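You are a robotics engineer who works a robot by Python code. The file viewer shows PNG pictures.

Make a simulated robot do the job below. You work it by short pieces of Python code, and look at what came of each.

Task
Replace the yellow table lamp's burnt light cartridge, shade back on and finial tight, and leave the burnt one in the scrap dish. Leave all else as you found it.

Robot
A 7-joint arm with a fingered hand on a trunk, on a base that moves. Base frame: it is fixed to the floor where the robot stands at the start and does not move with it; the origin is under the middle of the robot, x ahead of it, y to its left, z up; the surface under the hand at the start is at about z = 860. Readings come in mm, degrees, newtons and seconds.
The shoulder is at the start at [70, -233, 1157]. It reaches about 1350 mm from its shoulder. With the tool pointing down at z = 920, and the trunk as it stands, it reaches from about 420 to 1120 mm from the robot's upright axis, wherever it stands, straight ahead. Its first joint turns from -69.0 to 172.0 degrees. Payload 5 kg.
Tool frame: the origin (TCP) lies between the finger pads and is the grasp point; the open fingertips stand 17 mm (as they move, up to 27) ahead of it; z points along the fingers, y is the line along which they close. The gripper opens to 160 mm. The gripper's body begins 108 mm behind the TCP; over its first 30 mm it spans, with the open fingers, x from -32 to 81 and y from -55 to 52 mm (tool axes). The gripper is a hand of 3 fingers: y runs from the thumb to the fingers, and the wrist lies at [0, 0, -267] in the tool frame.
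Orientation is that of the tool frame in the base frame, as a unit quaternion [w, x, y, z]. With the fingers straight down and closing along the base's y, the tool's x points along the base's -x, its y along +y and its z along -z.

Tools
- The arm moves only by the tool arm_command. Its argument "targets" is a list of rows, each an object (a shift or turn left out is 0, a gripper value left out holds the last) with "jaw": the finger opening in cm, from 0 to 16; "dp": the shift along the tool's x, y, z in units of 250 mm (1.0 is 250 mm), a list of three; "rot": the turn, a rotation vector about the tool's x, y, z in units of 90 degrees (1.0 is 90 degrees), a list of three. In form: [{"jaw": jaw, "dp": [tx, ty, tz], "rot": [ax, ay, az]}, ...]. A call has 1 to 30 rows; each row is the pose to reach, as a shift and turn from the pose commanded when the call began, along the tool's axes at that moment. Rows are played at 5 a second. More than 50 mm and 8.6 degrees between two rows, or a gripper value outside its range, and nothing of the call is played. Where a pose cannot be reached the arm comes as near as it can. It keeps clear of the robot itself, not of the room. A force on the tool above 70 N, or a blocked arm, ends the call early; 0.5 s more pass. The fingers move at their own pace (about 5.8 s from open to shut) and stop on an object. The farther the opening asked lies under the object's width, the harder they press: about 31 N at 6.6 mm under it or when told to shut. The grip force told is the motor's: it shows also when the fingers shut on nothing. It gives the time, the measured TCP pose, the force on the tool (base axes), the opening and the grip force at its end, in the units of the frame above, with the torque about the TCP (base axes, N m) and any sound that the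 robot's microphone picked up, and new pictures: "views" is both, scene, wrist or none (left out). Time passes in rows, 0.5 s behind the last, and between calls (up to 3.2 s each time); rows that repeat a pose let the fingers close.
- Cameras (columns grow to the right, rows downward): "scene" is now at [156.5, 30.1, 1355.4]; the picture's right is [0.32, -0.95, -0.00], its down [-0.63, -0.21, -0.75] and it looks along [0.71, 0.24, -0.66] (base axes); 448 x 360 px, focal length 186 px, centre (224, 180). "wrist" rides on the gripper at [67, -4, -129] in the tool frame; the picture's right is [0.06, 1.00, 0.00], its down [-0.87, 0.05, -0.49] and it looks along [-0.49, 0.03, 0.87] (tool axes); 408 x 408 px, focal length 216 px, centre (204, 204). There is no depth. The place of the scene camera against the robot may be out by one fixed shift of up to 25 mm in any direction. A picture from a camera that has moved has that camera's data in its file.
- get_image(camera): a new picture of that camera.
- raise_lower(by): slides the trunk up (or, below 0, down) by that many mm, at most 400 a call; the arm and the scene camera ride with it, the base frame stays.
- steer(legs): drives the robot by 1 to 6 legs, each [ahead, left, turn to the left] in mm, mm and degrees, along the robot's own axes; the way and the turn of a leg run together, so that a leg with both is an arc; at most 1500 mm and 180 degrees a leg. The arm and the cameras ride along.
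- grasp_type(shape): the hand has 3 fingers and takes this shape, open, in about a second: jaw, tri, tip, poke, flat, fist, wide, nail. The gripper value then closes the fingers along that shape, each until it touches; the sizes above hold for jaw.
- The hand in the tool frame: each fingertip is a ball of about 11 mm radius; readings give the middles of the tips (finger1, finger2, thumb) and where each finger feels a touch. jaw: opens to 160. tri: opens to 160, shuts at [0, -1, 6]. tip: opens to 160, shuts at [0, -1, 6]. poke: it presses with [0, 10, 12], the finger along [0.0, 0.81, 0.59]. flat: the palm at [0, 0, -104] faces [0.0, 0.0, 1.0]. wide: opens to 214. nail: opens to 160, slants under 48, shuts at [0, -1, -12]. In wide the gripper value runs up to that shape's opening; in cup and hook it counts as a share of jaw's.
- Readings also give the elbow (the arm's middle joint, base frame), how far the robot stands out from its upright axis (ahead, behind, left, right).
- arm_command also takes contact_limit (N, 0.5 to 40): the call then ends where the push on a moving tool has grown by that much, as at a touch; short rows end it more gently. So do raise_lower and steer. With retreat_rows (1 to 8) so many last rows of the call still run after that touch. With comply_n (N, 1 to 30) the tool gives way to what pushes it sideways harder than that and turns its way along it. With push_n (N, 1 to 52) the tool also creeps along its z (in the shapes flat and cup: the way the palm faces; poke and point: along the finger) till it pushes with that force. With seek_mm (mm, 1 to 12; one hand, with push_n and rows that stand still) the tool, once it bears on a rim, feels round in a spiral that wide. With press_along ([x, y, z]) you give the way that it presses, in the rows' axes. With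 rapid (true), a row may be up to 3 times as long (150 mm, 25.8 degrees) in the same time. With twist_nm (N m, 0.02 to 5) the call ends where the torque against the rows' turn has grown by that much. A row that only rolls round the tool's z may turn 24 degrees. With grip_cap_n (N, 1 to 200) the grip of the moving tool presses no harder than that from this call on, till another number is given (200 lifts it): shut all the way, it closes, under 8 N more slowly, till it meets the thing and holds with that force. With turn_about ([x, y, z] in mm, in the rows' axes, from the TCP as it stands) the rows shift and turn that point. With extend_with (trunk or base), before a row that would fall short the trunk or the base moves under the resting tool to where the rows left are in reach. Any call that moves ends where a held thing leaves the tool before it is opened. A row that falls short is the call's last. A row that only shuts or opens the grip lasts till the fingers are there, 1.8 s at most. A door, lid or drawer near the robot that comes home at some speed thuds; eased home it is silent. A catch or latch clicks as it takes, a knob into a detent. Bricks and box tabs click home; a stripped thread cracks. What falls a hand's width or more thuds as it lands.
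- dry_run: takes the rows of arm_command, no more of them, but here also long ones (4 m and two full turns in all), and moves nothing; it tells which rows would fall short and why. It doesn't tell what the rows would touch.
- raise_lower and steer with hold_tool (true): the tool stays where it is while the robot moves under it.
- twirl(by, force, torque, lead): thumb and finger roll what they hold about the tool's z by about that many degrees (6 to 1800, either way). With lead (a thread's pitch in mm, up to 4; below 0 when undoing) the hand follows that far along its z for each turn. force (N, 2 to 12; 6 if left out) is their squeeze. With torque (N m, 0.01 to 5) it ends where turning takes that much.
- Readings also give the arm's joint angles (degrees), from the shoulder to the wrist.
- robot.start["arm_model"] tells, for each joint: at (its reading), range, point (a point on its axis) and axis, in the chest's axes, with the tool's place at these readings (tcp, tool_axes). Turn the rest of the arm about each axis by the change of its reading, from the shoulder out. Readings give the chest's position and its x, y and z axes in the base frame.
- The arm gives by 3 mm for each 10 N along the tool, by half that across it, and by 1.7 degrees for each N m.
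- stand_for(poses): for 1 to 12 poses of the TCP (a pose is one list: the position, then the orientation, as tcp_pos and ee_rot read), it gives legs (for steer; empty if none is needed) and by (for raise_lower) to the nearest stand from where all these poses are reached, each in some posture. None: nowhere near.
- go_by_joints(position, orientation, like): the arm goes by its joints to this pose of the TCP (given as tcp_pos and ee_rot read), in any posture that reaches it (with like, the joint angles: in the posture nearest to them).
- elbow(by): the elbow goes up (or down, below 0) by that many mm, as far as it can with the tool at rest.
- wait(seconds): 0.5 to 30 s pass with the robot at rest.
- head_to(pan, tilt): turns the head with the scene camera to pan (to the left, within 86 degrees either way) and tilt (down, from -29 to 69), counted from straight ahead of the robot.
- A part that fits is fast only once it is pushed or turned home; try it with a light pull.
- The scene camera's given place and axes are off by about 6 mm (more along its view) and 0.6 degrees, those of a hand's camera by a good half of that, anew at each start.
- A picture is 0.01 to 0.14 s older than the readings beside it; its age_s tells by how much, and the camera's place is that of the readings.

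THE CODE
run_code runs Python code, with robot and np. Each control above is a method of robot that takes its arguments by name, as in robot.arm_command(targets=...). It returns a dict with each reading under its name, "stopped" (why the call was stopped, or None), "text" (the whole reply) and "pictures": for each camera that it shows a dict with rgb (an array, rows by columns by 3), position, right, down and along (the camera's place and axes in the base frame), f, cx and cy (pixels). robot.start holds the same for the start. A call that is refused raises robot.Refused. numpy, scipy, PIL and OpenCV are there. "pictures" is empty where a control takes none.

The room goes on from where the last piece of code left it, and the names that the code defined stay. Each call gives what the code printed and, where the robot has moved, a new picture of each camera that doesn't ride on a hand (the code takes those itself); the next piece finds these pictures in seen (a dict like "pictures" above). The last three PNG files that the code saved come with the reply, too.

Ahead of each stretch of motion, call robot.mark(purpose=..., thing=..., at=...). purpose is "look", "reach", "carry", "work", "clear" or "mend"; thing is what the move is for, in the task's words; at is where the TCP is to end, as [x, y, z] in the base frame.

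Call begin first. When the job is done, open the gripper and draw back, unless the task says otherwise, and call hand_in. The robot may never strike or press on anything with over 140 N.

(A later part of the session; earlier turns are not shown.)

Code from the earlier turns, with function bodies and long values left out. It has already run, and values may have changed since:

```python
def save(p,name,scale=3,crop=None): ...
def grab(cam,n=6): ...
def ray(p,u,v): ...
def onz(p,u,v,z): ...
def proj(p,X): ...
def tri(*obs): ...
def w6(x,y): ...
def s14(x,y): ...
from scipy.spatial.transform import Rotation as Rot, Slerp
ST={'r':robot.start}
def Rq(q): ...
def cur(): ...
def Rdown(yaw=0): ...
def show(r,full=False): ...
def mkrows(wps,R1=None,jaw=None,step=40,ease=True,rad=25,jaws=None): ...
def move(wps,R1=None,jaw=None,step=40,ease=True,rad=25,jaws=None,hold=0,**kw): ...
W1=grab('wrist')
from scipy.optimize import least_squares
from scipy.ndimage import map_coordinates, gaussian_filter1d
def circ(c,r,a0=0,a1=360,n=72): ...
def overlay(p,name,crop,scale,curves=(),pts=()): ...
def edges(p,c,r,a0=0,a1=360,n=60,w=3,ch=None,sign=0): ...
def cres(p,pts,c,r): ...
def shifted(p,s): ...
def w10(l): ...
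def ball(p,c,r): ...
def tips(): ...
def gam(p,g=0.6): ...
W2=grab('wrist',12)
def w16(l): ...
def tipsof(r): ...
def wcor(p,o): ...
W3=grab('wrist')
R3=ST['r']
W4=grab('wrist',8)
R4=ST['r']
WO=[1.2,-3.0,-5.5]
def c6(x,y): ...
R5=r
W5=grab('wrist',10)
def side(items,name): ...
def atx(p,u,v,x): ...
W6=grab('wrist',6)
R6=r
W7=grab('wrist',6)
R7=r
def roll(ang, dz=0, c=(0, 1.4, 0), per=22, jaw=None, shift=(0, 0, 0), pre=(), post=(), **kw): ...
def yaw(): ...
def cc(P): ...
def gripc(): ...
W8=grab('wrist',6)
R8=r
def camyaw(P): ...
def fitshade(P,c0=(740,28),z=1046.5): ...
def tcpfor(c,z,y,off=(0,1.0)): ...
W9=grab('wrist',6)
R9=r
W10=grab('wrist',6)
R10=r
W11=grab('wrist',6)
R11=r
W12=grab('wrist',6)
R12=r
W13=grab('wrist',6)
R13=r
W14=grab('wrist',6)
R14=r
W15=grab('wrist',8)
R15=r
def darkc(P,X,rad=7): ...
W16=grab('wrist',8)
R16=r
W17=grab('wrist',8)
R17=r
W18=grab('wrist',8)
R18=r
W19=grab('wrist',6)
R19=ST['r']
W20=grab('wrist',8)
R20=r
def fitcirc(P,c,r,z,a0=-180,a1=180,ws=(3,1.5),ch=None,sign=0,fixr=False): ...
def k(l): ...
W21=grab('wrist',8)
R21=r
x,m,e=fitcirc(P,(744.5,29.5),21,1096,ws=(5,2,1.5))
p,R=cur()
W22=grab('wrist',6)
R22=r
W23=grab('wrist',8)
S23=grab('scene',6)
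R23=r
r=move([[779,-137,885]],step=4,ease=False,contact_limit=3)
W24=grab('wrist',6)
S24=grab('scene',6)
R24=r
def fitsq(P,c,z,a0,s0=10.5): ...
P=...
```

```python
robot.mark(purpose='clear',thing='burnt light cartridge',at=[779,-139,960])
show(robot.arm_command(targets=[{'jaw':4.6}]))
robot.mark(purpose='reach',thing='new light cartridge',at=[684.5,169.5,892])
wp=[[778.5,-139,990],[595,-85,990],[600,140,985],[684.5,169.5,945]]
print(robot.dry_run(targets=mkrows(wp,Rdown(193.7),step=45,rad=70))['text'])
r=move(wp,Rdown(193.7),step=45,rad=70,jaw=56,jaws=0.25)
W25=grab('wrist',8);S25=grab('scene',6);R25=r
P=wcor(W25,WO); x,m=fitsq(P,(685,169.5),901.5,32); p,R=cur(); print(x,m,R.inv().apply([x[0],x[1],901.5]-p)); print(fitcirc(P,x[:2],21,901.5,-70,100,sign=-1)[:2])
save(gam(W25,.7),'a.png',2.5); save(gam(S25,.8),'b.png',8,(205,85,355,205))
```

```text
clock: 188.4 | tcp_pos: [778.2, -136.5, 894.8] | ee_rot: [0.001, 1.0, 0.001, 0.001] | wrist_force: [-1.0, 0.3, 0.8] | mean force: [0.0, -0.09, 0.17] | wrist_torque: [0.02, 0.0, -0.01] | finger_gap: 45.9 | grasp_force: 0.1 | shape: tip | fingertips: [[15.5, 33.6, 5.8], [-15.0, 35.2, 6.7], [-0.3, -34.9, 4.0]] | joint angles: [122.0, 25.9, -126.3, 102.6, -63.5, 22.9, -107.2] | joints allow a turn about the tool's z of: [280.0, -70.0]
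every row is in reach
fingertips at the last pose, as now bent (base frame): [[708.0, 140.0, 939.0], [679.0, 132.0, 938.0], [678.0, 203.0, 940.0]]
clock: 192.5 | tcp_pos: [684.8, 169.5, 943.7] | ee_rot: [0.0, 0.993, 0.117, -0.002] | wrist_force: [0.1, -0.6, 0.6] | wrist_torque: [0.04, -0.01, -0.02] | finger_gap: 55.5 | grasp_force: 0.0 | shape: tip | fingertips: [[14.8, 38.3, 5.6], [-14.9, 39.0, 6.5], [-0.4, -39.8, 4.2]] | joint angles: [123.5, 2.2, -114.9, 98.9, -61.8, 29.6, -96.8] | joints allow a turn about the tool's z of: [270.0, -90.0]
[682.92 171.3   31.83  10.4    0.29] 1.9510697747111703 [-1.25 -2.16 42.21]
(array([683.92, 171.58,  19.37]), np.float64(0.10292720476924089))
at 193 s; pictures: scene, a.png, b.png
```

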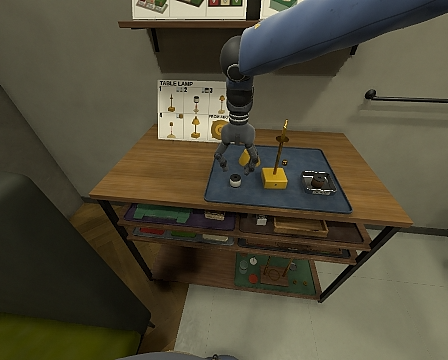

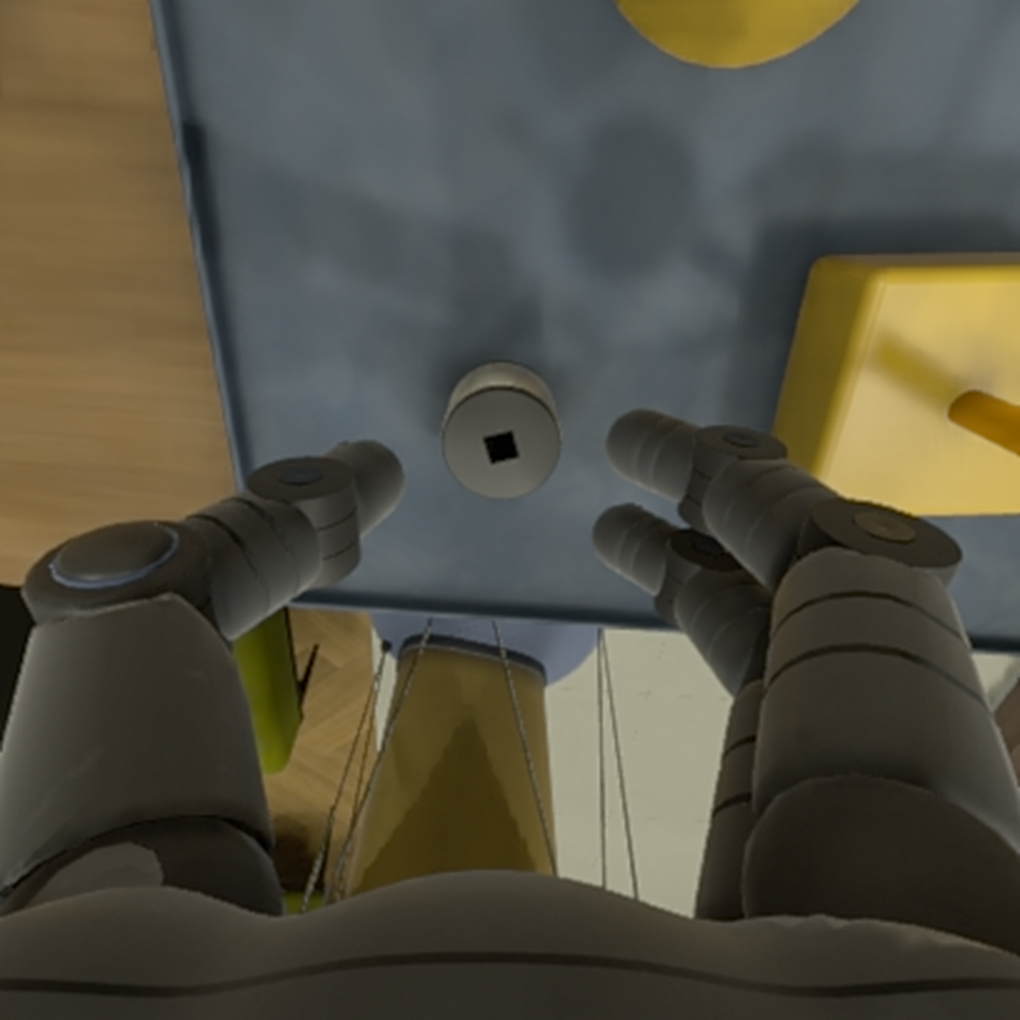

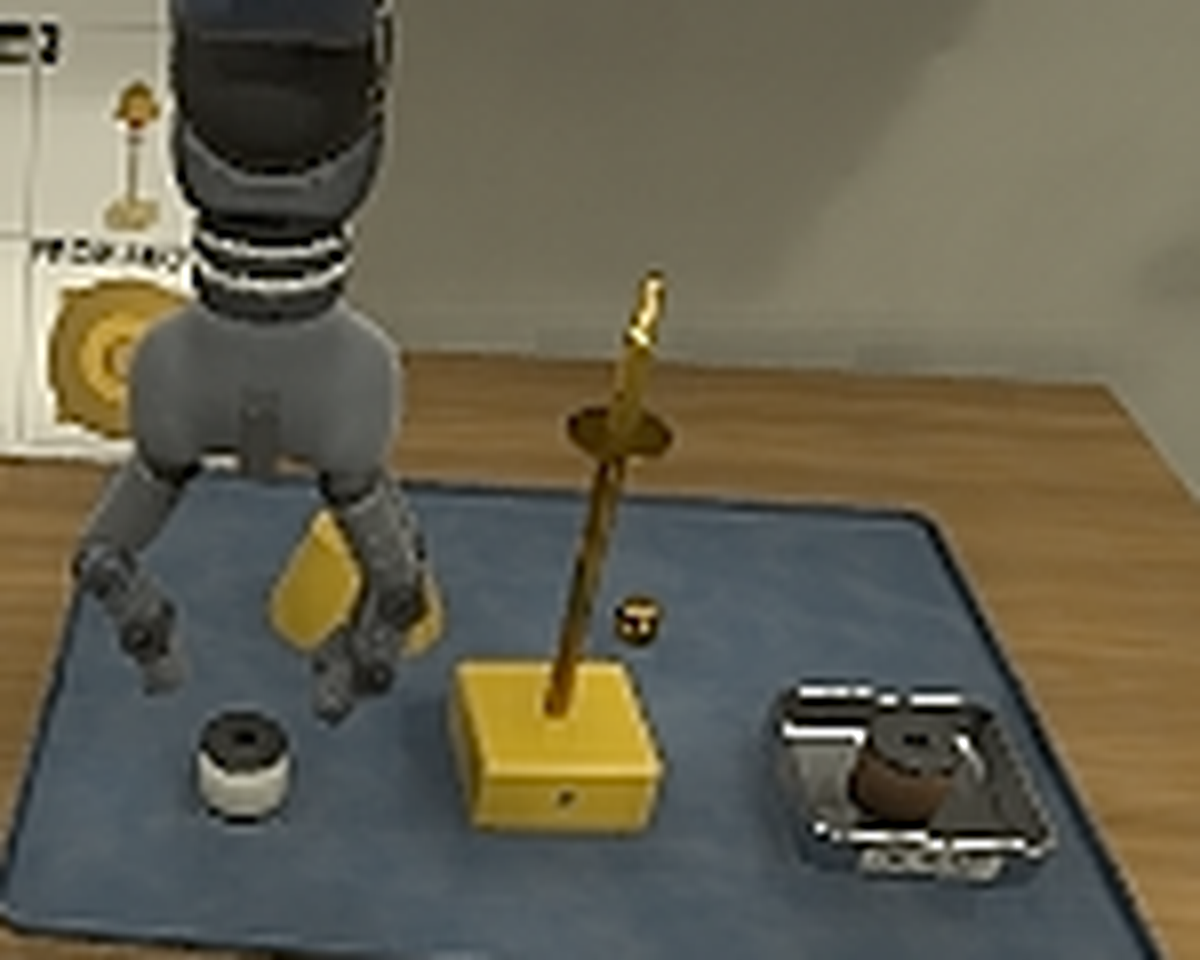

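```python
r=move([[683.4,171.3,892.8]],Rdown(193.9),jaw=50,step=20)
r=robot.arm_command(targets=[{'jaw':0}],grip_cap_n=14); show(r); gripc()
W26=grab('wrist',8);R26=r
def inhand_cart(W,dz=8.8):
    p,R=cur(); P=wcor(W,WO); x,m=fitsq(P,p[:2],p[2]+dz,18+(yaw()%360-180)); t=R.inv().apply([x[0],x[1],p[2]+dz]-p); print('hole',x,'tool',t,'rel yaw',x[2]-(yaw()%360-180)); return x,t
inhand_cart(W26)
side([(gam(W23,.6),(160,140,250,250),8),(gam(W26,.6),(160,140,250,250),8)],'a.png')
```

```text
clock: 193.7 | tcp_pos: [682.8, 170.4, 893.8] | ee_rot: [0.0, 0.993, 0.122, -0.001] | wrist_force: [-0.3, 0.0, 0.3] | wrist_torque: [0.0, 0.0, -0.01] | finger_gap: 49.7 | grasp_force: 0.1 | shape: tip | fingertips: [[15.1, 34.8, 6.6], [-14.9, 35.4, 6.9], [0.1, -37.3, 5.1]] | joint angles: [120.0, 1.6, -116.2, 99.6, -60.3, 25.4, -96.2] | joints allow a turn about the tool's z of: [270.0, -90.0]
clock: 195.3 | tcp_pos: [682.9, 170.6, 894.2] | ee_rot: [0.0, 0.993, 0.122, -0.001] | wrist_force: [-0.3, 0.3, -0.6] | mean force: [-0.19, 0.25, 0.21] | wrist_torque: [-0.02, -0.03, -0.02] | finger_gap: 32.1 | grasp_force: 10.2 | shape: tip | fingertips: [[14.7, 26.0, 5.9], [-14.6, 28.2, 6.8], [-0.2, -27.9, 5.0]] | touch: [[10.7, 18.9, 5.8], [-10.4, 21.5, 7.4], [-0.3, -19.5, 5.1]] | joint angles: [120.0, 1.6, -116.2, 99.6, -60.3, 25.4, -96.1] | joints allow a turn about the tool's z of: [270.0, -90.0]
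grip centre tool [-1.87  1.57] R 29.52 base [681.46 168.62 888.2 ] yaw -166.0
hole [685.25 170.01  31.63  10.35   0.23] tool [ 2.12  1.14 -8.8 ] rel yaw 17.61756038619561
at 195 s; pictures: scene, a.png
```

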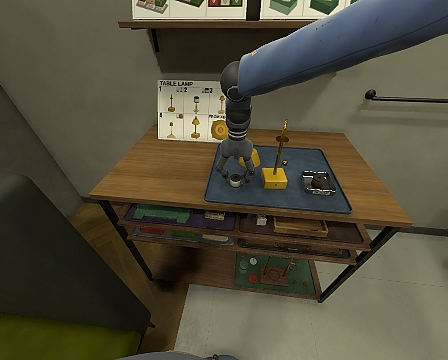

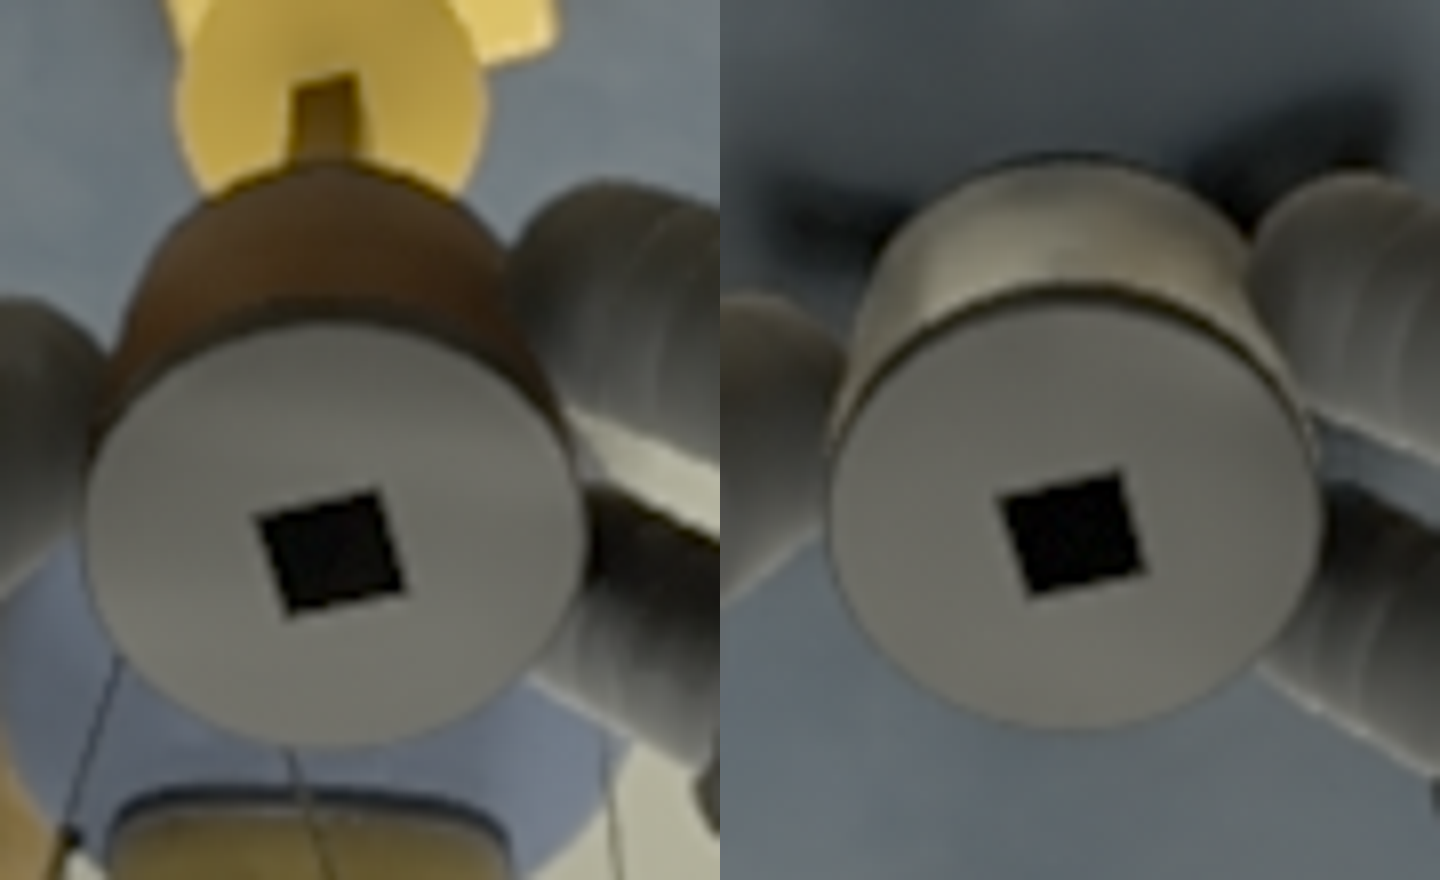

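```python
robot.mark(purpose='carry',thing='new light cartridge',at=[743.5,30,1090])
r=move([[683,170.5,1190],[743.4,29.8,1185],[743.4,29.8,1168]],Rdown(180.2),step=45,rad=70)
W27=grab('wrist',8);S27=grab('scene',6);R27=r
inhand_cart(W27,6.5)
side([(gam(W23,.6),(160,100,250,250),7),(gam(W27,.6),(160,100,250,250),7)],'a.png')
side([(gam(S23,.8),(268,90,310,150),15),(gam(S27,.8),(268,90,310,150),15)],'b.png')
for W,Rr in ((W23,R23),(W27,R27)):
    P=wcor(W,WO); x=[744,29.5,23]
    for w in (4,2):
        e=np.r_[edges(P,[x[0],x[1],1060],x[2],80,120,n=15,w=w,ch=(1,0,-1),sign=-1),edges(P,[x[0],x[1],1060],x[2],-120,-80,n=15,w=w,ch=(1,0,-1),sign=-1)]
        f=least_squares(lambda x:cres(P,e,np.array([x[0],x[1],1060]),x[2]),x,loss='cauchy',f_scale=.2); x=f.x
    print('flange',x,x[:2]-Rr['tcp_pos'][:2])
```

```text
clock: 198.6 | tcp_pos: [744.0, 29.9, 1167.3] | ee_rot: [-0.001, 1.0, 0.001, -0.001] | wrist_force: [0.1, 0.3, -1.5] | wrist_torque: [0.02, 0.05, 0.01] | finger_gap: 31.5 | grasp_force: 13.9 | shape: tip | fingertips: [[14.7, 26.0, 5.9], [-14.6, 28.2, 6.8], [-0.2, -27.9, 5.0]] | touch: [[9.8, 19.5, 6.3], [-10.3, 20.5, 6.5], [0.4, -18.2, 5.1]] | joint angles: [140.0, 10.6, -121.0, 91.7, -69.4, 48.1, -103.8] | joints allow a turn about the tool's z of: [280.0, -80.0]
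hole [743.18  30.    17.54  10.48   0.24] tool [-0.84 -0.12 -6.5 ] rel yaw 17.4238157343216
flange [746.8   30.58  22.12] [2.7  2.28]
flange [744.94  31.07  21.95] [0.94 1.17]
at 199 s; pictures: scene, a.png, b.png
```

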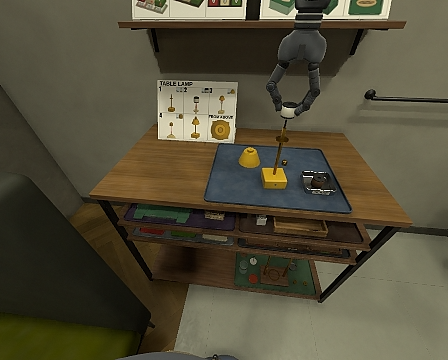

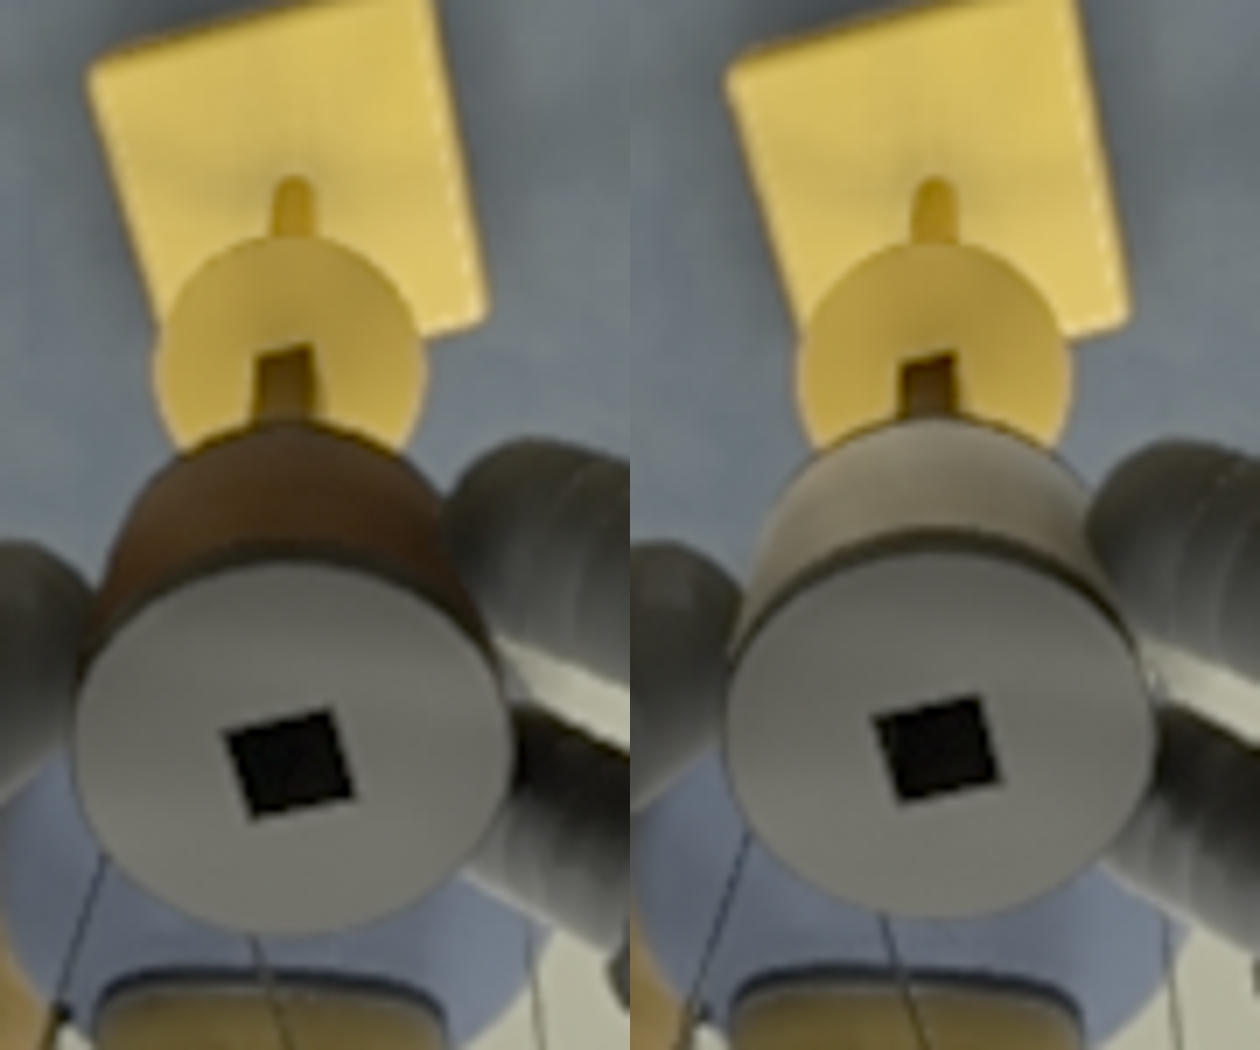

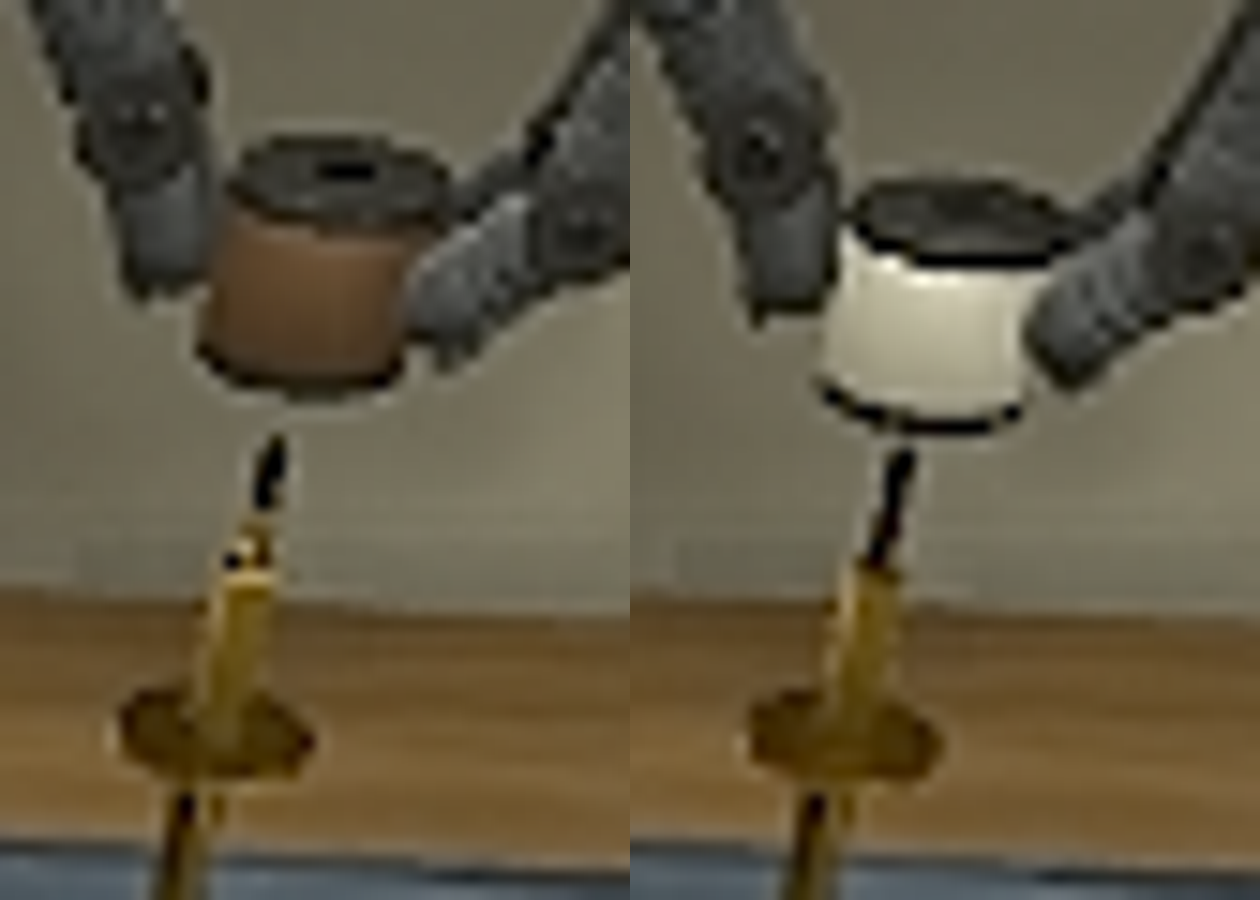

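```python
pairs=[(W3,R3),(W4,R4),(W5,R5),(W6,R6),(W7,R7),(W8,R8),(W9,R9),(W10,R10),(W11,R11),(W12,R12),(W13,R13),(W14,R14),(W15,R15),(W16,R16),(W17,R17),(W18,R18),(W19,R19),(W20,R20),(W21,R21),(W22,R22),(W23,R23),(W24,R24),(W25,R25),(W26,R26),(W27,R27)]
T={k_:np.array([Rq(r_['ee_rot']).inv().apply(np.array(w[k_])-(np.array(r_['tcp_pos']) if k_=='position' else 0)) for w,r_ in pairs]) for k_ in ('position','right','down','along')}
for k_ in T: print(k_,np.round(T[k_].mean(0),4).tolist(),np.round(T[k_].std(0),4).tolist())
CT={k_:T[k_].mean(0) for k_ in T}
def local(W,Rr=None):
    # camera relative to the TCP, base axes
    R=Rdown(180) if Rr is None else Rq(Rr['ee_rot']); q=dict(W)
    for k_ in CT: q[k_]=R.apply(CT[k_])
    return wcor(q,WO)
def fitline(P,A,B,w=2.5,n=14,ch=(1,0,-1)):
    g=np.asarray(P['rgb'],float)@np.array(ch,float); a,b=proj(P,A),proj(P,B); t=(b-a)/np.linalg.norm(b-a); nn=np.array([t[1],-t[0]]); out=[]
    for u in np.linspace(0,1,n):
        s=np.arange(-w-1,w+1.01,.1); Q=a+(b-a)*u+s[:,None]*nn; v=map_coordinates(g,[Q[:,1]-.5,Q[:,0]-.5],order=1); d=abs(gaussian_filter1d(v,6,order=1)); d[abs(s)>w]=0; out.append(Q[np.argmax(d)])
    return np.array(out)
def fitbase(W,Rr,c0=None,ang=18.1):
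    # lamp base centre relative to the TCP, from its far edge and the far ends of its side edges
    P=local(W,Rr); z=Rr['tcp_pos'][2]; c=np.array([744,29.8])-Rr['tcp_pos'][:2]; a=np.radians(ang); ex=np.array([np.cos(a),np.sin(a)]); ey=np.array([-ex[1],ex[0]]); h=42
    for w in (3,1.5):
        pt=lambda u,v,zz:[*(c+u*ex+v*ey),zz-z]
        E=[(fitline(P,pt(h,-30,870),pt(h,30,870),w),870),(fitline(P,pt(35,h,903),pt(24,h,903),w),903),(fitline(P,pt(33,-h,903),pt(15,-h,903),w),903)]
        X=[np.array([onz(P,*q,zz-z)[:2] for q in e]) for e,zz in E]
        f,l,r_=np.median(X[0]@ex),np.median(X[1]@ey),np.median(X[2]@ey); c=(f-42)*ex+(l+r_)/2*ey
    return c,l-r_
for nm,(W,Rr) in zip((15,16,17,20,21,22,23,27),[(W15,R15),(W16,R16),(W17,R17),(W20,R20),(W21,R21),(W22,R22),(W23,R23),(W27,R27)]):
    c,wd=fitbase(W,Rr); print(nm,Rr['tcp_pos'],c,round(wd,1),c+Rr['tcp_pos'][:2])
print('stud15',onz(local(W15,R15),145+508/9,90+826/9,1124-R15['tcp_pos'][2]))
print('stud16',onz(local(W16,R16),115+537/6,90+832/6,1124-R16['tcp_pos'][2]))
print('stud20',onz(local(W20,R20),165+538/14,120+900/14,1124-R20['tcp_pos'][2]))
print('stud21',onz(local(W21,R21),150+447/9,140+858/9,1124-R21['tcp_pos'][2]))
print('old',fitsq(local(W23,R23),(0,0),8.8,18)); print('new',fitsq(local(W27,R27),(0,0),6.5,18))
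```

```text
position [67.5734, -4.2036, -129.5164] [0.8559, 1.0621, 0.9309]
right [0.0622, 0.9981, -0.0003] [0.0016, 0.0001, 0.0013]
down [-0.8691, 0.054, -0.4917] [0.0006, 0.0015, 0.0011]
along [-0.4907, 0.0308, 0.8708] [0.0011, 0.0014, 0.0006]
15 [741.3, 28.3, 1150.4] [2.41 2.38] 88.2 [743.71  30.68]
16 [743.7, 31.3, 1092.9] [-1.56 -1.8 ] 85.8 [742.14  29.5 ]
17 [742.5, 29.3, 1125.0] [-0.2  -0.59] 85.4 [742.3   28.71]
20 [743.3, 30.5, 1150.9] [ 0.33 -1.35] 85.0 [743.63  29.15]
21 [743.1, 28.8, 1087.2] [-1.85  0.42] 85.1 [741.25  29.22]
22 [744.3, 29.6, 1087.2] [-1.22 -0.09] 85.4 [743.08  29.51]
23 [744.1, 28.3, 1171.1] [-0.13  0.81] 85.4 [743.97  29.11]
27 [744.0, 29.9, 1167.3] [-0.58 -0.97] 85.2 [743.42  28.93]
stud15 [  3.48   0.96 -26.4 ]
stud16 [-0.66 -1.57 31.1 ]
stud20 [  1.18  -0.61 -26.9 ]
stud21 [-1.23  1.17 36.8 ]
old (array([-1.13,  0.38, 17.77, 10.63,  0.24]), np.float64(2.538945059463815))
new (array([-0.69, -1.32, 17.58, 10.56,  0.24]), np.float64(2.462649386198137))
at 199 s; pictures: none, as the robot has not moved
```

```python
p0=cur()[0]
r=move([p0+[0.9,0.9,-8],[p0[0]+0.9,p0[1]+0.9,1085]],Rdown(180.5),step=5,ease=False,rad=2,contact_limit=3)
W28=grab('wrist',8);S28=grab('scene',6);R28=r
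print(fitbase(W28,R28),fitsq(local(W28,R28),(0,0),6.5,18))
save(gam(W28,.6),'a.png',7,(140,100,270,250)); save(gam(S28,.8),'b.png',15,(258,90,320,160))
```

```text
clock: 202.7 | tcp_pos: [744.8, 31.8, 1089.9] | ee_rot: [-0.002, 1.0, 0.004, 0.003] | wrist_force: [-0.7, 0.2, -0.4] | wrist_torque: [-0.07, 0.03, 0.0] | finger_gap: 31.4 | grasp_force: 14.2 | shape: tip | fingertips: [[14.7, 26.0, 5.9], [-14.6, 28.2, 6.8], [-0.2, -27.9, 5.0]] | touch: [[9.9, 19.2, 5.6], [-12.0, 21.6, 7.0], [0.4, -17.2, 5.5]] | joint angles: [135.3, 12.0, -120.8, 96.5, -65.2, 41.1, -99.0] | joints allow a turn about the tool's z of: [270.0, -90.0] | stopped in row 17: the force on the tool changed by as much as was asked; the commanded pose now lies on the row's line, as far along as the tool got
(array([-2.51, -2.12]), np.float64(85.19018470125724)) (array([ -9.28,  -2.02, -31.19,   8.15,   0.39]), np.float64(20.855442842291836))
at 203 s; pictures: scene, a.png, b.png
```

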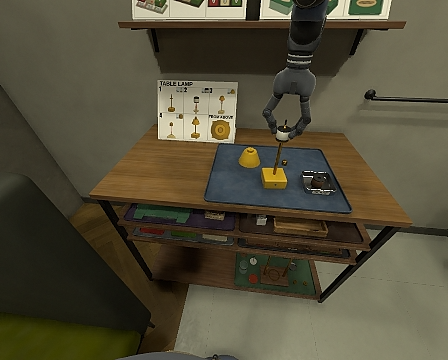

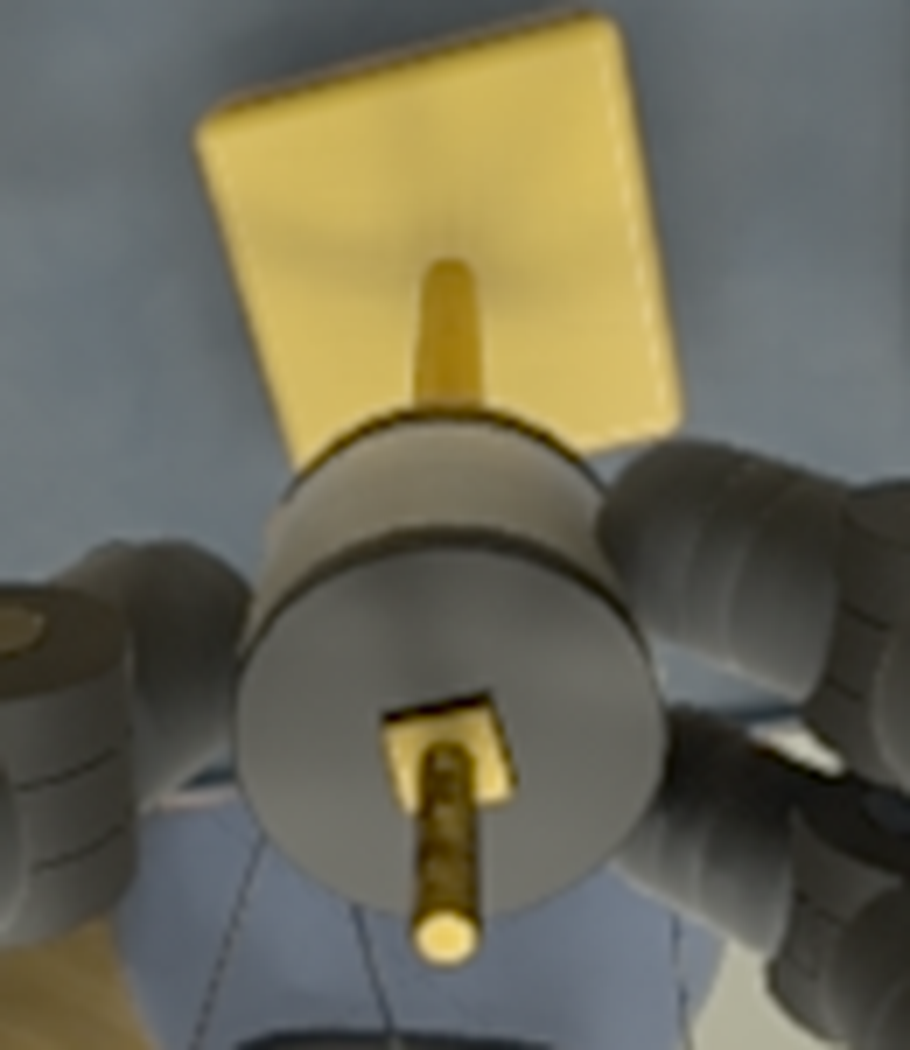

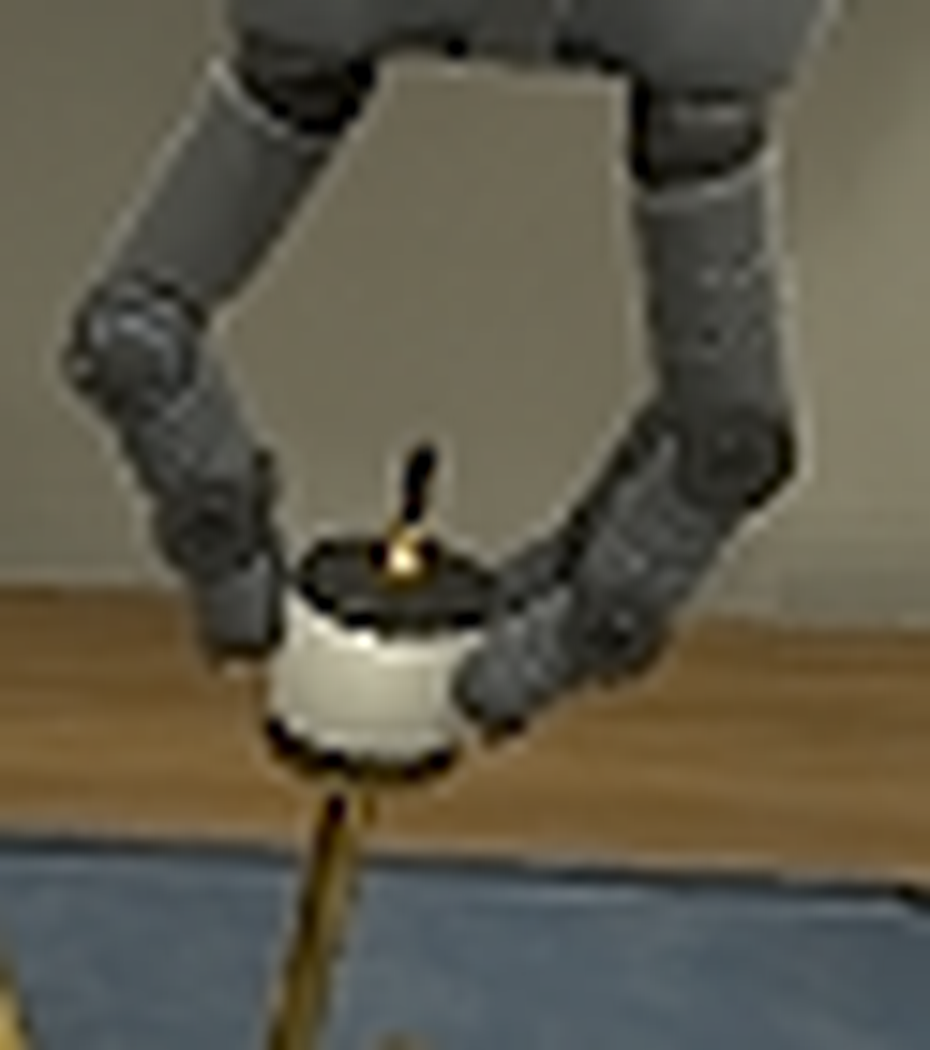

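```python
robot.mark(purpose='work',thing='new light cartridge',at=[744.5,31,1088])
r=move([cur()[0]+[-0.3,-0.3,-5]],step=2.5,ease=False,contact_limit=8)
robot.mark(purpose='clear',thing='new light cartridge',at=[744,31,1165])
show(robot.arm_command(targets=[{'jaw':5.0}]))
W29=grab('wrist',8);R29=ST['r']
side([(gam(W21,.6),(160,140,250,250),8),(gam(W29,.6),(160,140,250,250),8)],'a.png')
print('shade on mat',fitshade(W19,(857,150),864.3))
print(fitbase(W29,R29))
```

```text
clock: 204.0 | tcp_pos: [744.6, 31.4, 1089.7] | ee_rot: [-0.002, 1.0, 0.004, 0.004] | wrist_force: [0.6, 0.3, 2.0] | wrist_torque: [-0.02, 0.0, 0.0] | finger_gap: 31.5 | grasp_force: 14.0 | shape: tip | fingertips: [[14.7, 26.0, 5.9], [-14.6, 28.2, 6.8], [-0.2, -27.9, 5.0]] | touch: [[9.8, 18.3, 6.6], [-11.1, 21.5, 7.2], [0.3, -20.2, 6.0]] | joint angles: [135.2, 12.0, -120.8, 96.6, -65.2, 41.1, -99.0] | joints allow a turn about the tool's z of: [270.0, -90.0] | stopped in row 3: the force on the tool changed by as much as was asked; the commanded pose now lies on the row's line, as far along as the tool got
clock: 205.2 | tcp_pos: [745.3, 30.0, 1088.9] | ee_rot: [0.002, 1.0, 0.005, 0.003] | wrist_force: [0.3, -0.4, -0.2] | mean force: [0.13, 0.31, 0.74] | wrist_torque: [0.02, -0.02, 0.0] | finger_gap: 49.5 | grasp_force: 0.0 | shape: tip | fingertips: [[15.0, 36.1, 5.7], [-15.4, 35.7, 7.1], [0.4, -38.3, 4.4]] | joint angles: [135.3, 11.8, -120.9, 96.6, -65.4, 41.0, -99.0] | joints allow a turn about the tool's z of: [270.0, -90.0]
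shade on mat (array([859.62, 149.86,  49.49]), np.float64(0.16259901224508155))
(array([-2.31, -1.98]), np.float64(85.117867540661))
at 205 s; pictures: scene, a.png
```

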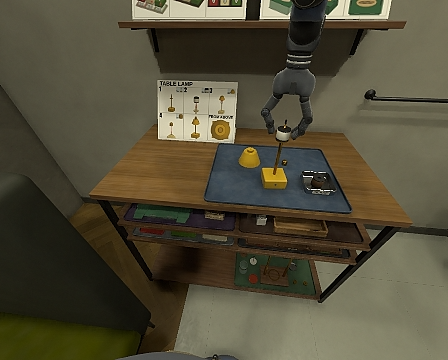

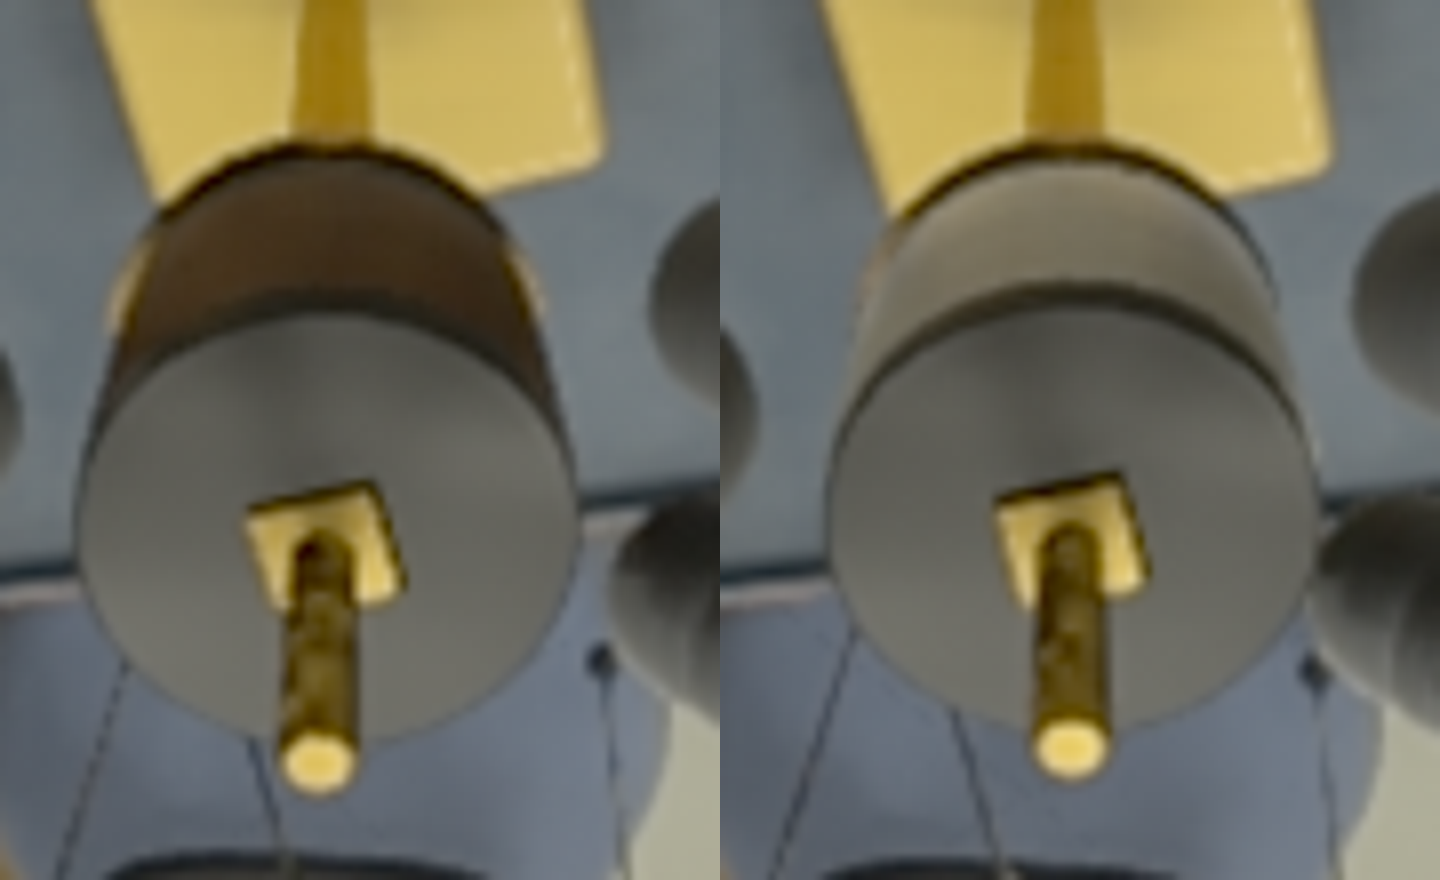

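```python
robot.mark(purpose='reach',thing='shade',at=[857.4,150.9,910.3])
r=move([[744.8,30.5,1185],[857.4,150.9,1175],[857.4,150.9,940]],Rdown(180),step=45,rad=45,jaw=80)
W30=grab('wrist',8);R30=r
def fitshade5(W,Rr,ztop,x0=(0,0),draw=None):
    # pose of the shade relative to the TCP: centre of its top face and tilt
    P=local(W,Rr)
    def model(x):
        Rm=Rot.from_rotvec([x[3],x[4],0],degrees=True); return Rm,np.array(x[:3])
    def campart(x):
        Rm,t=model(x); q=dict(P); q['position']=Rm.inv().apply(P['position']-t)
        for k_ in ('right','down','along'): q[k_]=Rm.inv().apply(P[k_])
        return q
    C=[(0,28.0,-180,180,(1,.6,0),-1),(-56.5,50.2,-75,75,(1,0,-1),-1),(9.3,13.9,-70,70,(1,.6,0),-1)]
    x=np.array([x0[0],x0[1],ztop,0,0.])
    for w in (5,2.5,1.5):
        q=campart(x); E=[edges(q,[0,0,z],r_,a0,a1,n=50,w=w,ch=ch,sign=s) for z,r_,a0,a1,ch,s in C]
        def res(x):
            q=campart(x); return np.concatenate([cres(q,e,np.array([0,0,c[0]]),c[1]) for e,c in zip(E,C)])
        f=least_squares(res,x,loss='cauchy',f_scale=.2); x=f.x
    if draw: overlay(gam(campart(x),.7),draw,(125,90,285,260),6,[circ([0,0,c[0]],c[1]) for c in C],np.concatenate(E))
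    return x,round(float(np.median(abs(f.fun))),3)
for nm,W,Rr,z in ((15,W15,R15,-47.4),(16,W16,R16,10),(17,W17,R17,10),(19,W19,R19,10),(30,W30,R30,920.7-R30['tcp_pos'][2])):
    print(nm,fitshade5(W,Rr,z,(3,2) if nm==15 else (0,0),draw='a.png' if nm==30 else None))
```

```text
clock: 208.9 | tcp_pos: [857.3, 150.6, 940.7] | ee_rot: [-0.001, 1.0, 0.001, 0.0] | wrist_force: [-0.4, -0.1, -0.1] | wrist_torque: [-0.03, 0.02, 0.0] | finger_gap: 79.8 | grasp_force: 0.1 | shape: tip | fingertips: [[14.5, 50.9, 6.7], [-14.9, 50.4, 7.0], [0.0, -51.3, 4.9]] | joint angles: [120.0, -3.2, -125.1, 74.4, -61.8, 38.0, -102.1] | joints allow a turn about the tool's z of: [280.0, -90.0]
15 (array([  3.74,   1.44, -47.42,   0.01,   0.1 ]), 0.099)
16 (array([ 0.51, -0.53,  9.87,  0.6 , -0.19]), 0.126)
17 (array([ 0.7 , -0.97,  9.27,  0.73,  0.74]), 0.092)
19 (array([ 0.19, -0.17,  9.32,  0.13, -0.17]), 0.122)
30 (array([  0.91,  -0.15, -19.83,  -0.  ,   0.06]), 0.086)
at 209 s; pictures: scene, a.png
```

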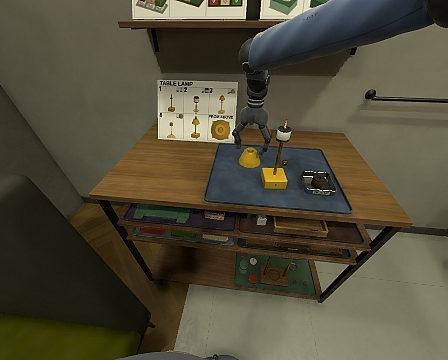

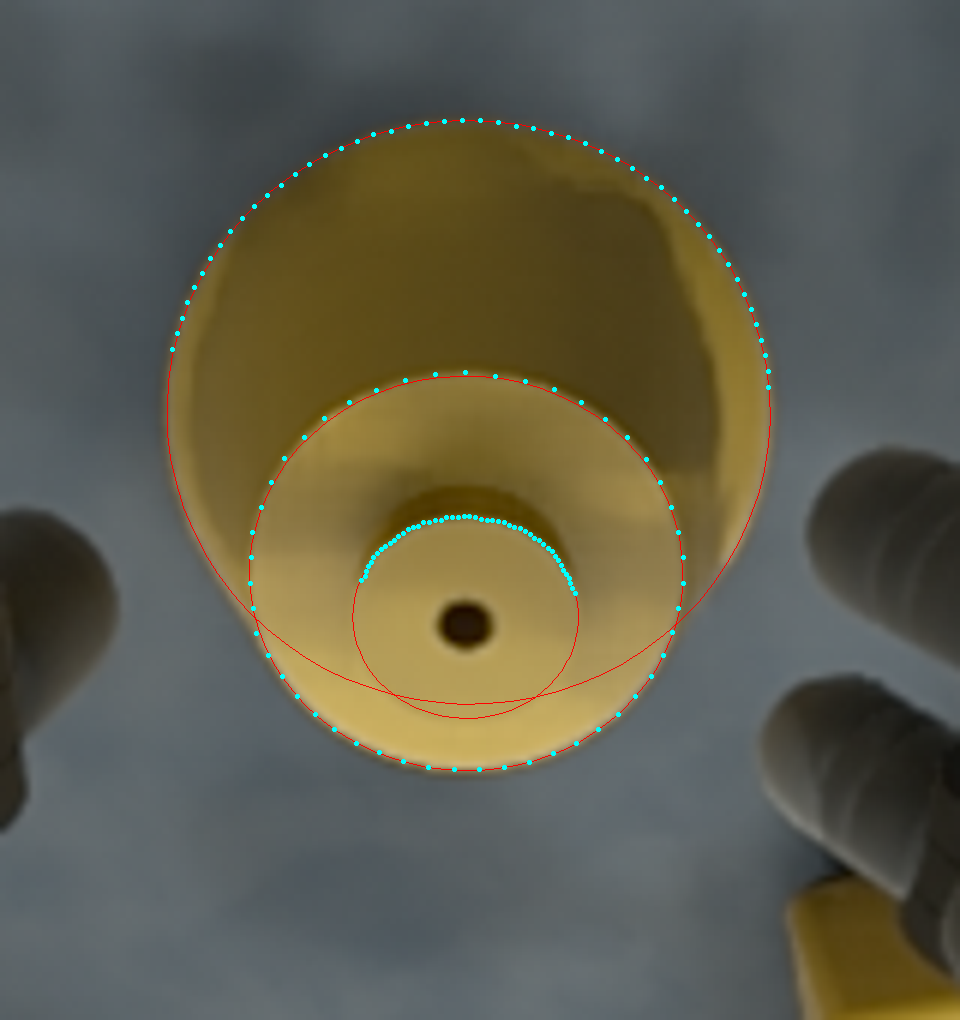

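```python
p0=cur()[0]
r=move([[p0[0]+0.2,p0[1]+0.5,910.5]],jaw=74,step=20)
r=robot.arm_command(targets=[{'jaw':0}],grip_cap_n=11); show(r); gripc()
W31=grab('wrist',6);R31=r; print(fitshade5(W31,R31,10))
if 55<r['finger_gap']<68:
    robot.mark(purpose='carry',thing='shade',at=[743,30.5,1093])
    r=move([[857.5,151,1215],[743,30.5,1215],[743,30.5,1135]],Rdown(180),step=45,rad=35)
W32=grab('wrist',8);S32=grab('scene',6);R32=r
print(fitshade5(W32,R32,10,draw='a.png'),fitbase(W32,R32)); save(gam(S32,.8),'b.png',9,(225,65,345,200))
```

```text
clock: 210.0 | tcp_pos: [857.2, 151.6, 910.6] | ee_rot: [-0.001, 1.0, 0.001, 0.0] | wrist_force: [0.6, 0.2, -0.1] | wrist_torque: [0.04, 0.04, 0.04] | finger_gap: 73.8 | grasp_force: 0.0 | shape: tip | fingertips: [[14.9, 46.7, 5.8], [-14.8, 47.0, 6.8], [-0.1, -48.6, 5.0]] | joint angles: [118.1, -3.2, -125.3, 74.8, -60.8, 36.0, -101.4] | joints allow a turn about the tool's z of: [280.0, -90.0]
clock: 211.2 | tcp_pos: [858.7, 151.7, 910.2] | ee_rot: [-0.002, 1.0, 0.001, 0.0] | wrist_force: [0.6, 0.8, -0.1] | mean force: [0.31, -0.01, 0.11] | wrist_torque: [0.02, -0.01, -0.01] | finger_gap: 60.8 | grasp_force: 11.1 | shape: tip | fingertips: [[14.3, 40.2, 6.1], [-13.9, 42.6, 6.1], [-0.1, -42.4, 4.5]] | touch: [[11.1, 33.5, 9.0], [-13.7, 34.3, 8.5], [-1.2, -33.6, 7.9]] | joint angles: [118.1, -3.2, -125.3, 74.7, -60.7, 36.0, -101.4] | joints allow a turn about the tool's z of: [280.0, -90.0]
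grip centre tool [-3.26  0.71] R 43.22 base [855.44 151.01 904.2 ] yaw -179.9
(array([-0.5 , -0.1 ,  9.83,  0.04, -0.23]), 0.08)
clock: 215.1 | tcp_pos: [742.7, 32.3, 1135.2] | ee_rot: [-0.001, 1.0, 0.001, -0.001] | wrist_force: [0.0, 0.5, -0.3] | wrist_torque: [0.0, 0.03, 0.01] | finger_gap: 60.4 | grasp_force: 10.8 | shape: tip | fingertips: [[14.3, 40.2, 6.1], [-15.1, 41.5, 6.2], [-0.1, -42.4, 4.5]] | touch: [[12.8, 32.8, 8.3], [-14.6, 35.0, 8.7], [-0.6, -32.8, 7.9]] | joint angles: [137.9, 11.3, -120.3, 94.0, -68.0, 45.1, -101.3] | joints allow a turn about the tool's z of: [270.0, -90.0]
(array([-0.29, -0.  ,  9.98,  0.05,  0.27]), 0.093) (array([ 0.03, -2.55]), np.float64(85.25300931914248))
at 215 s; pictures: scene, a.png, b.png
```

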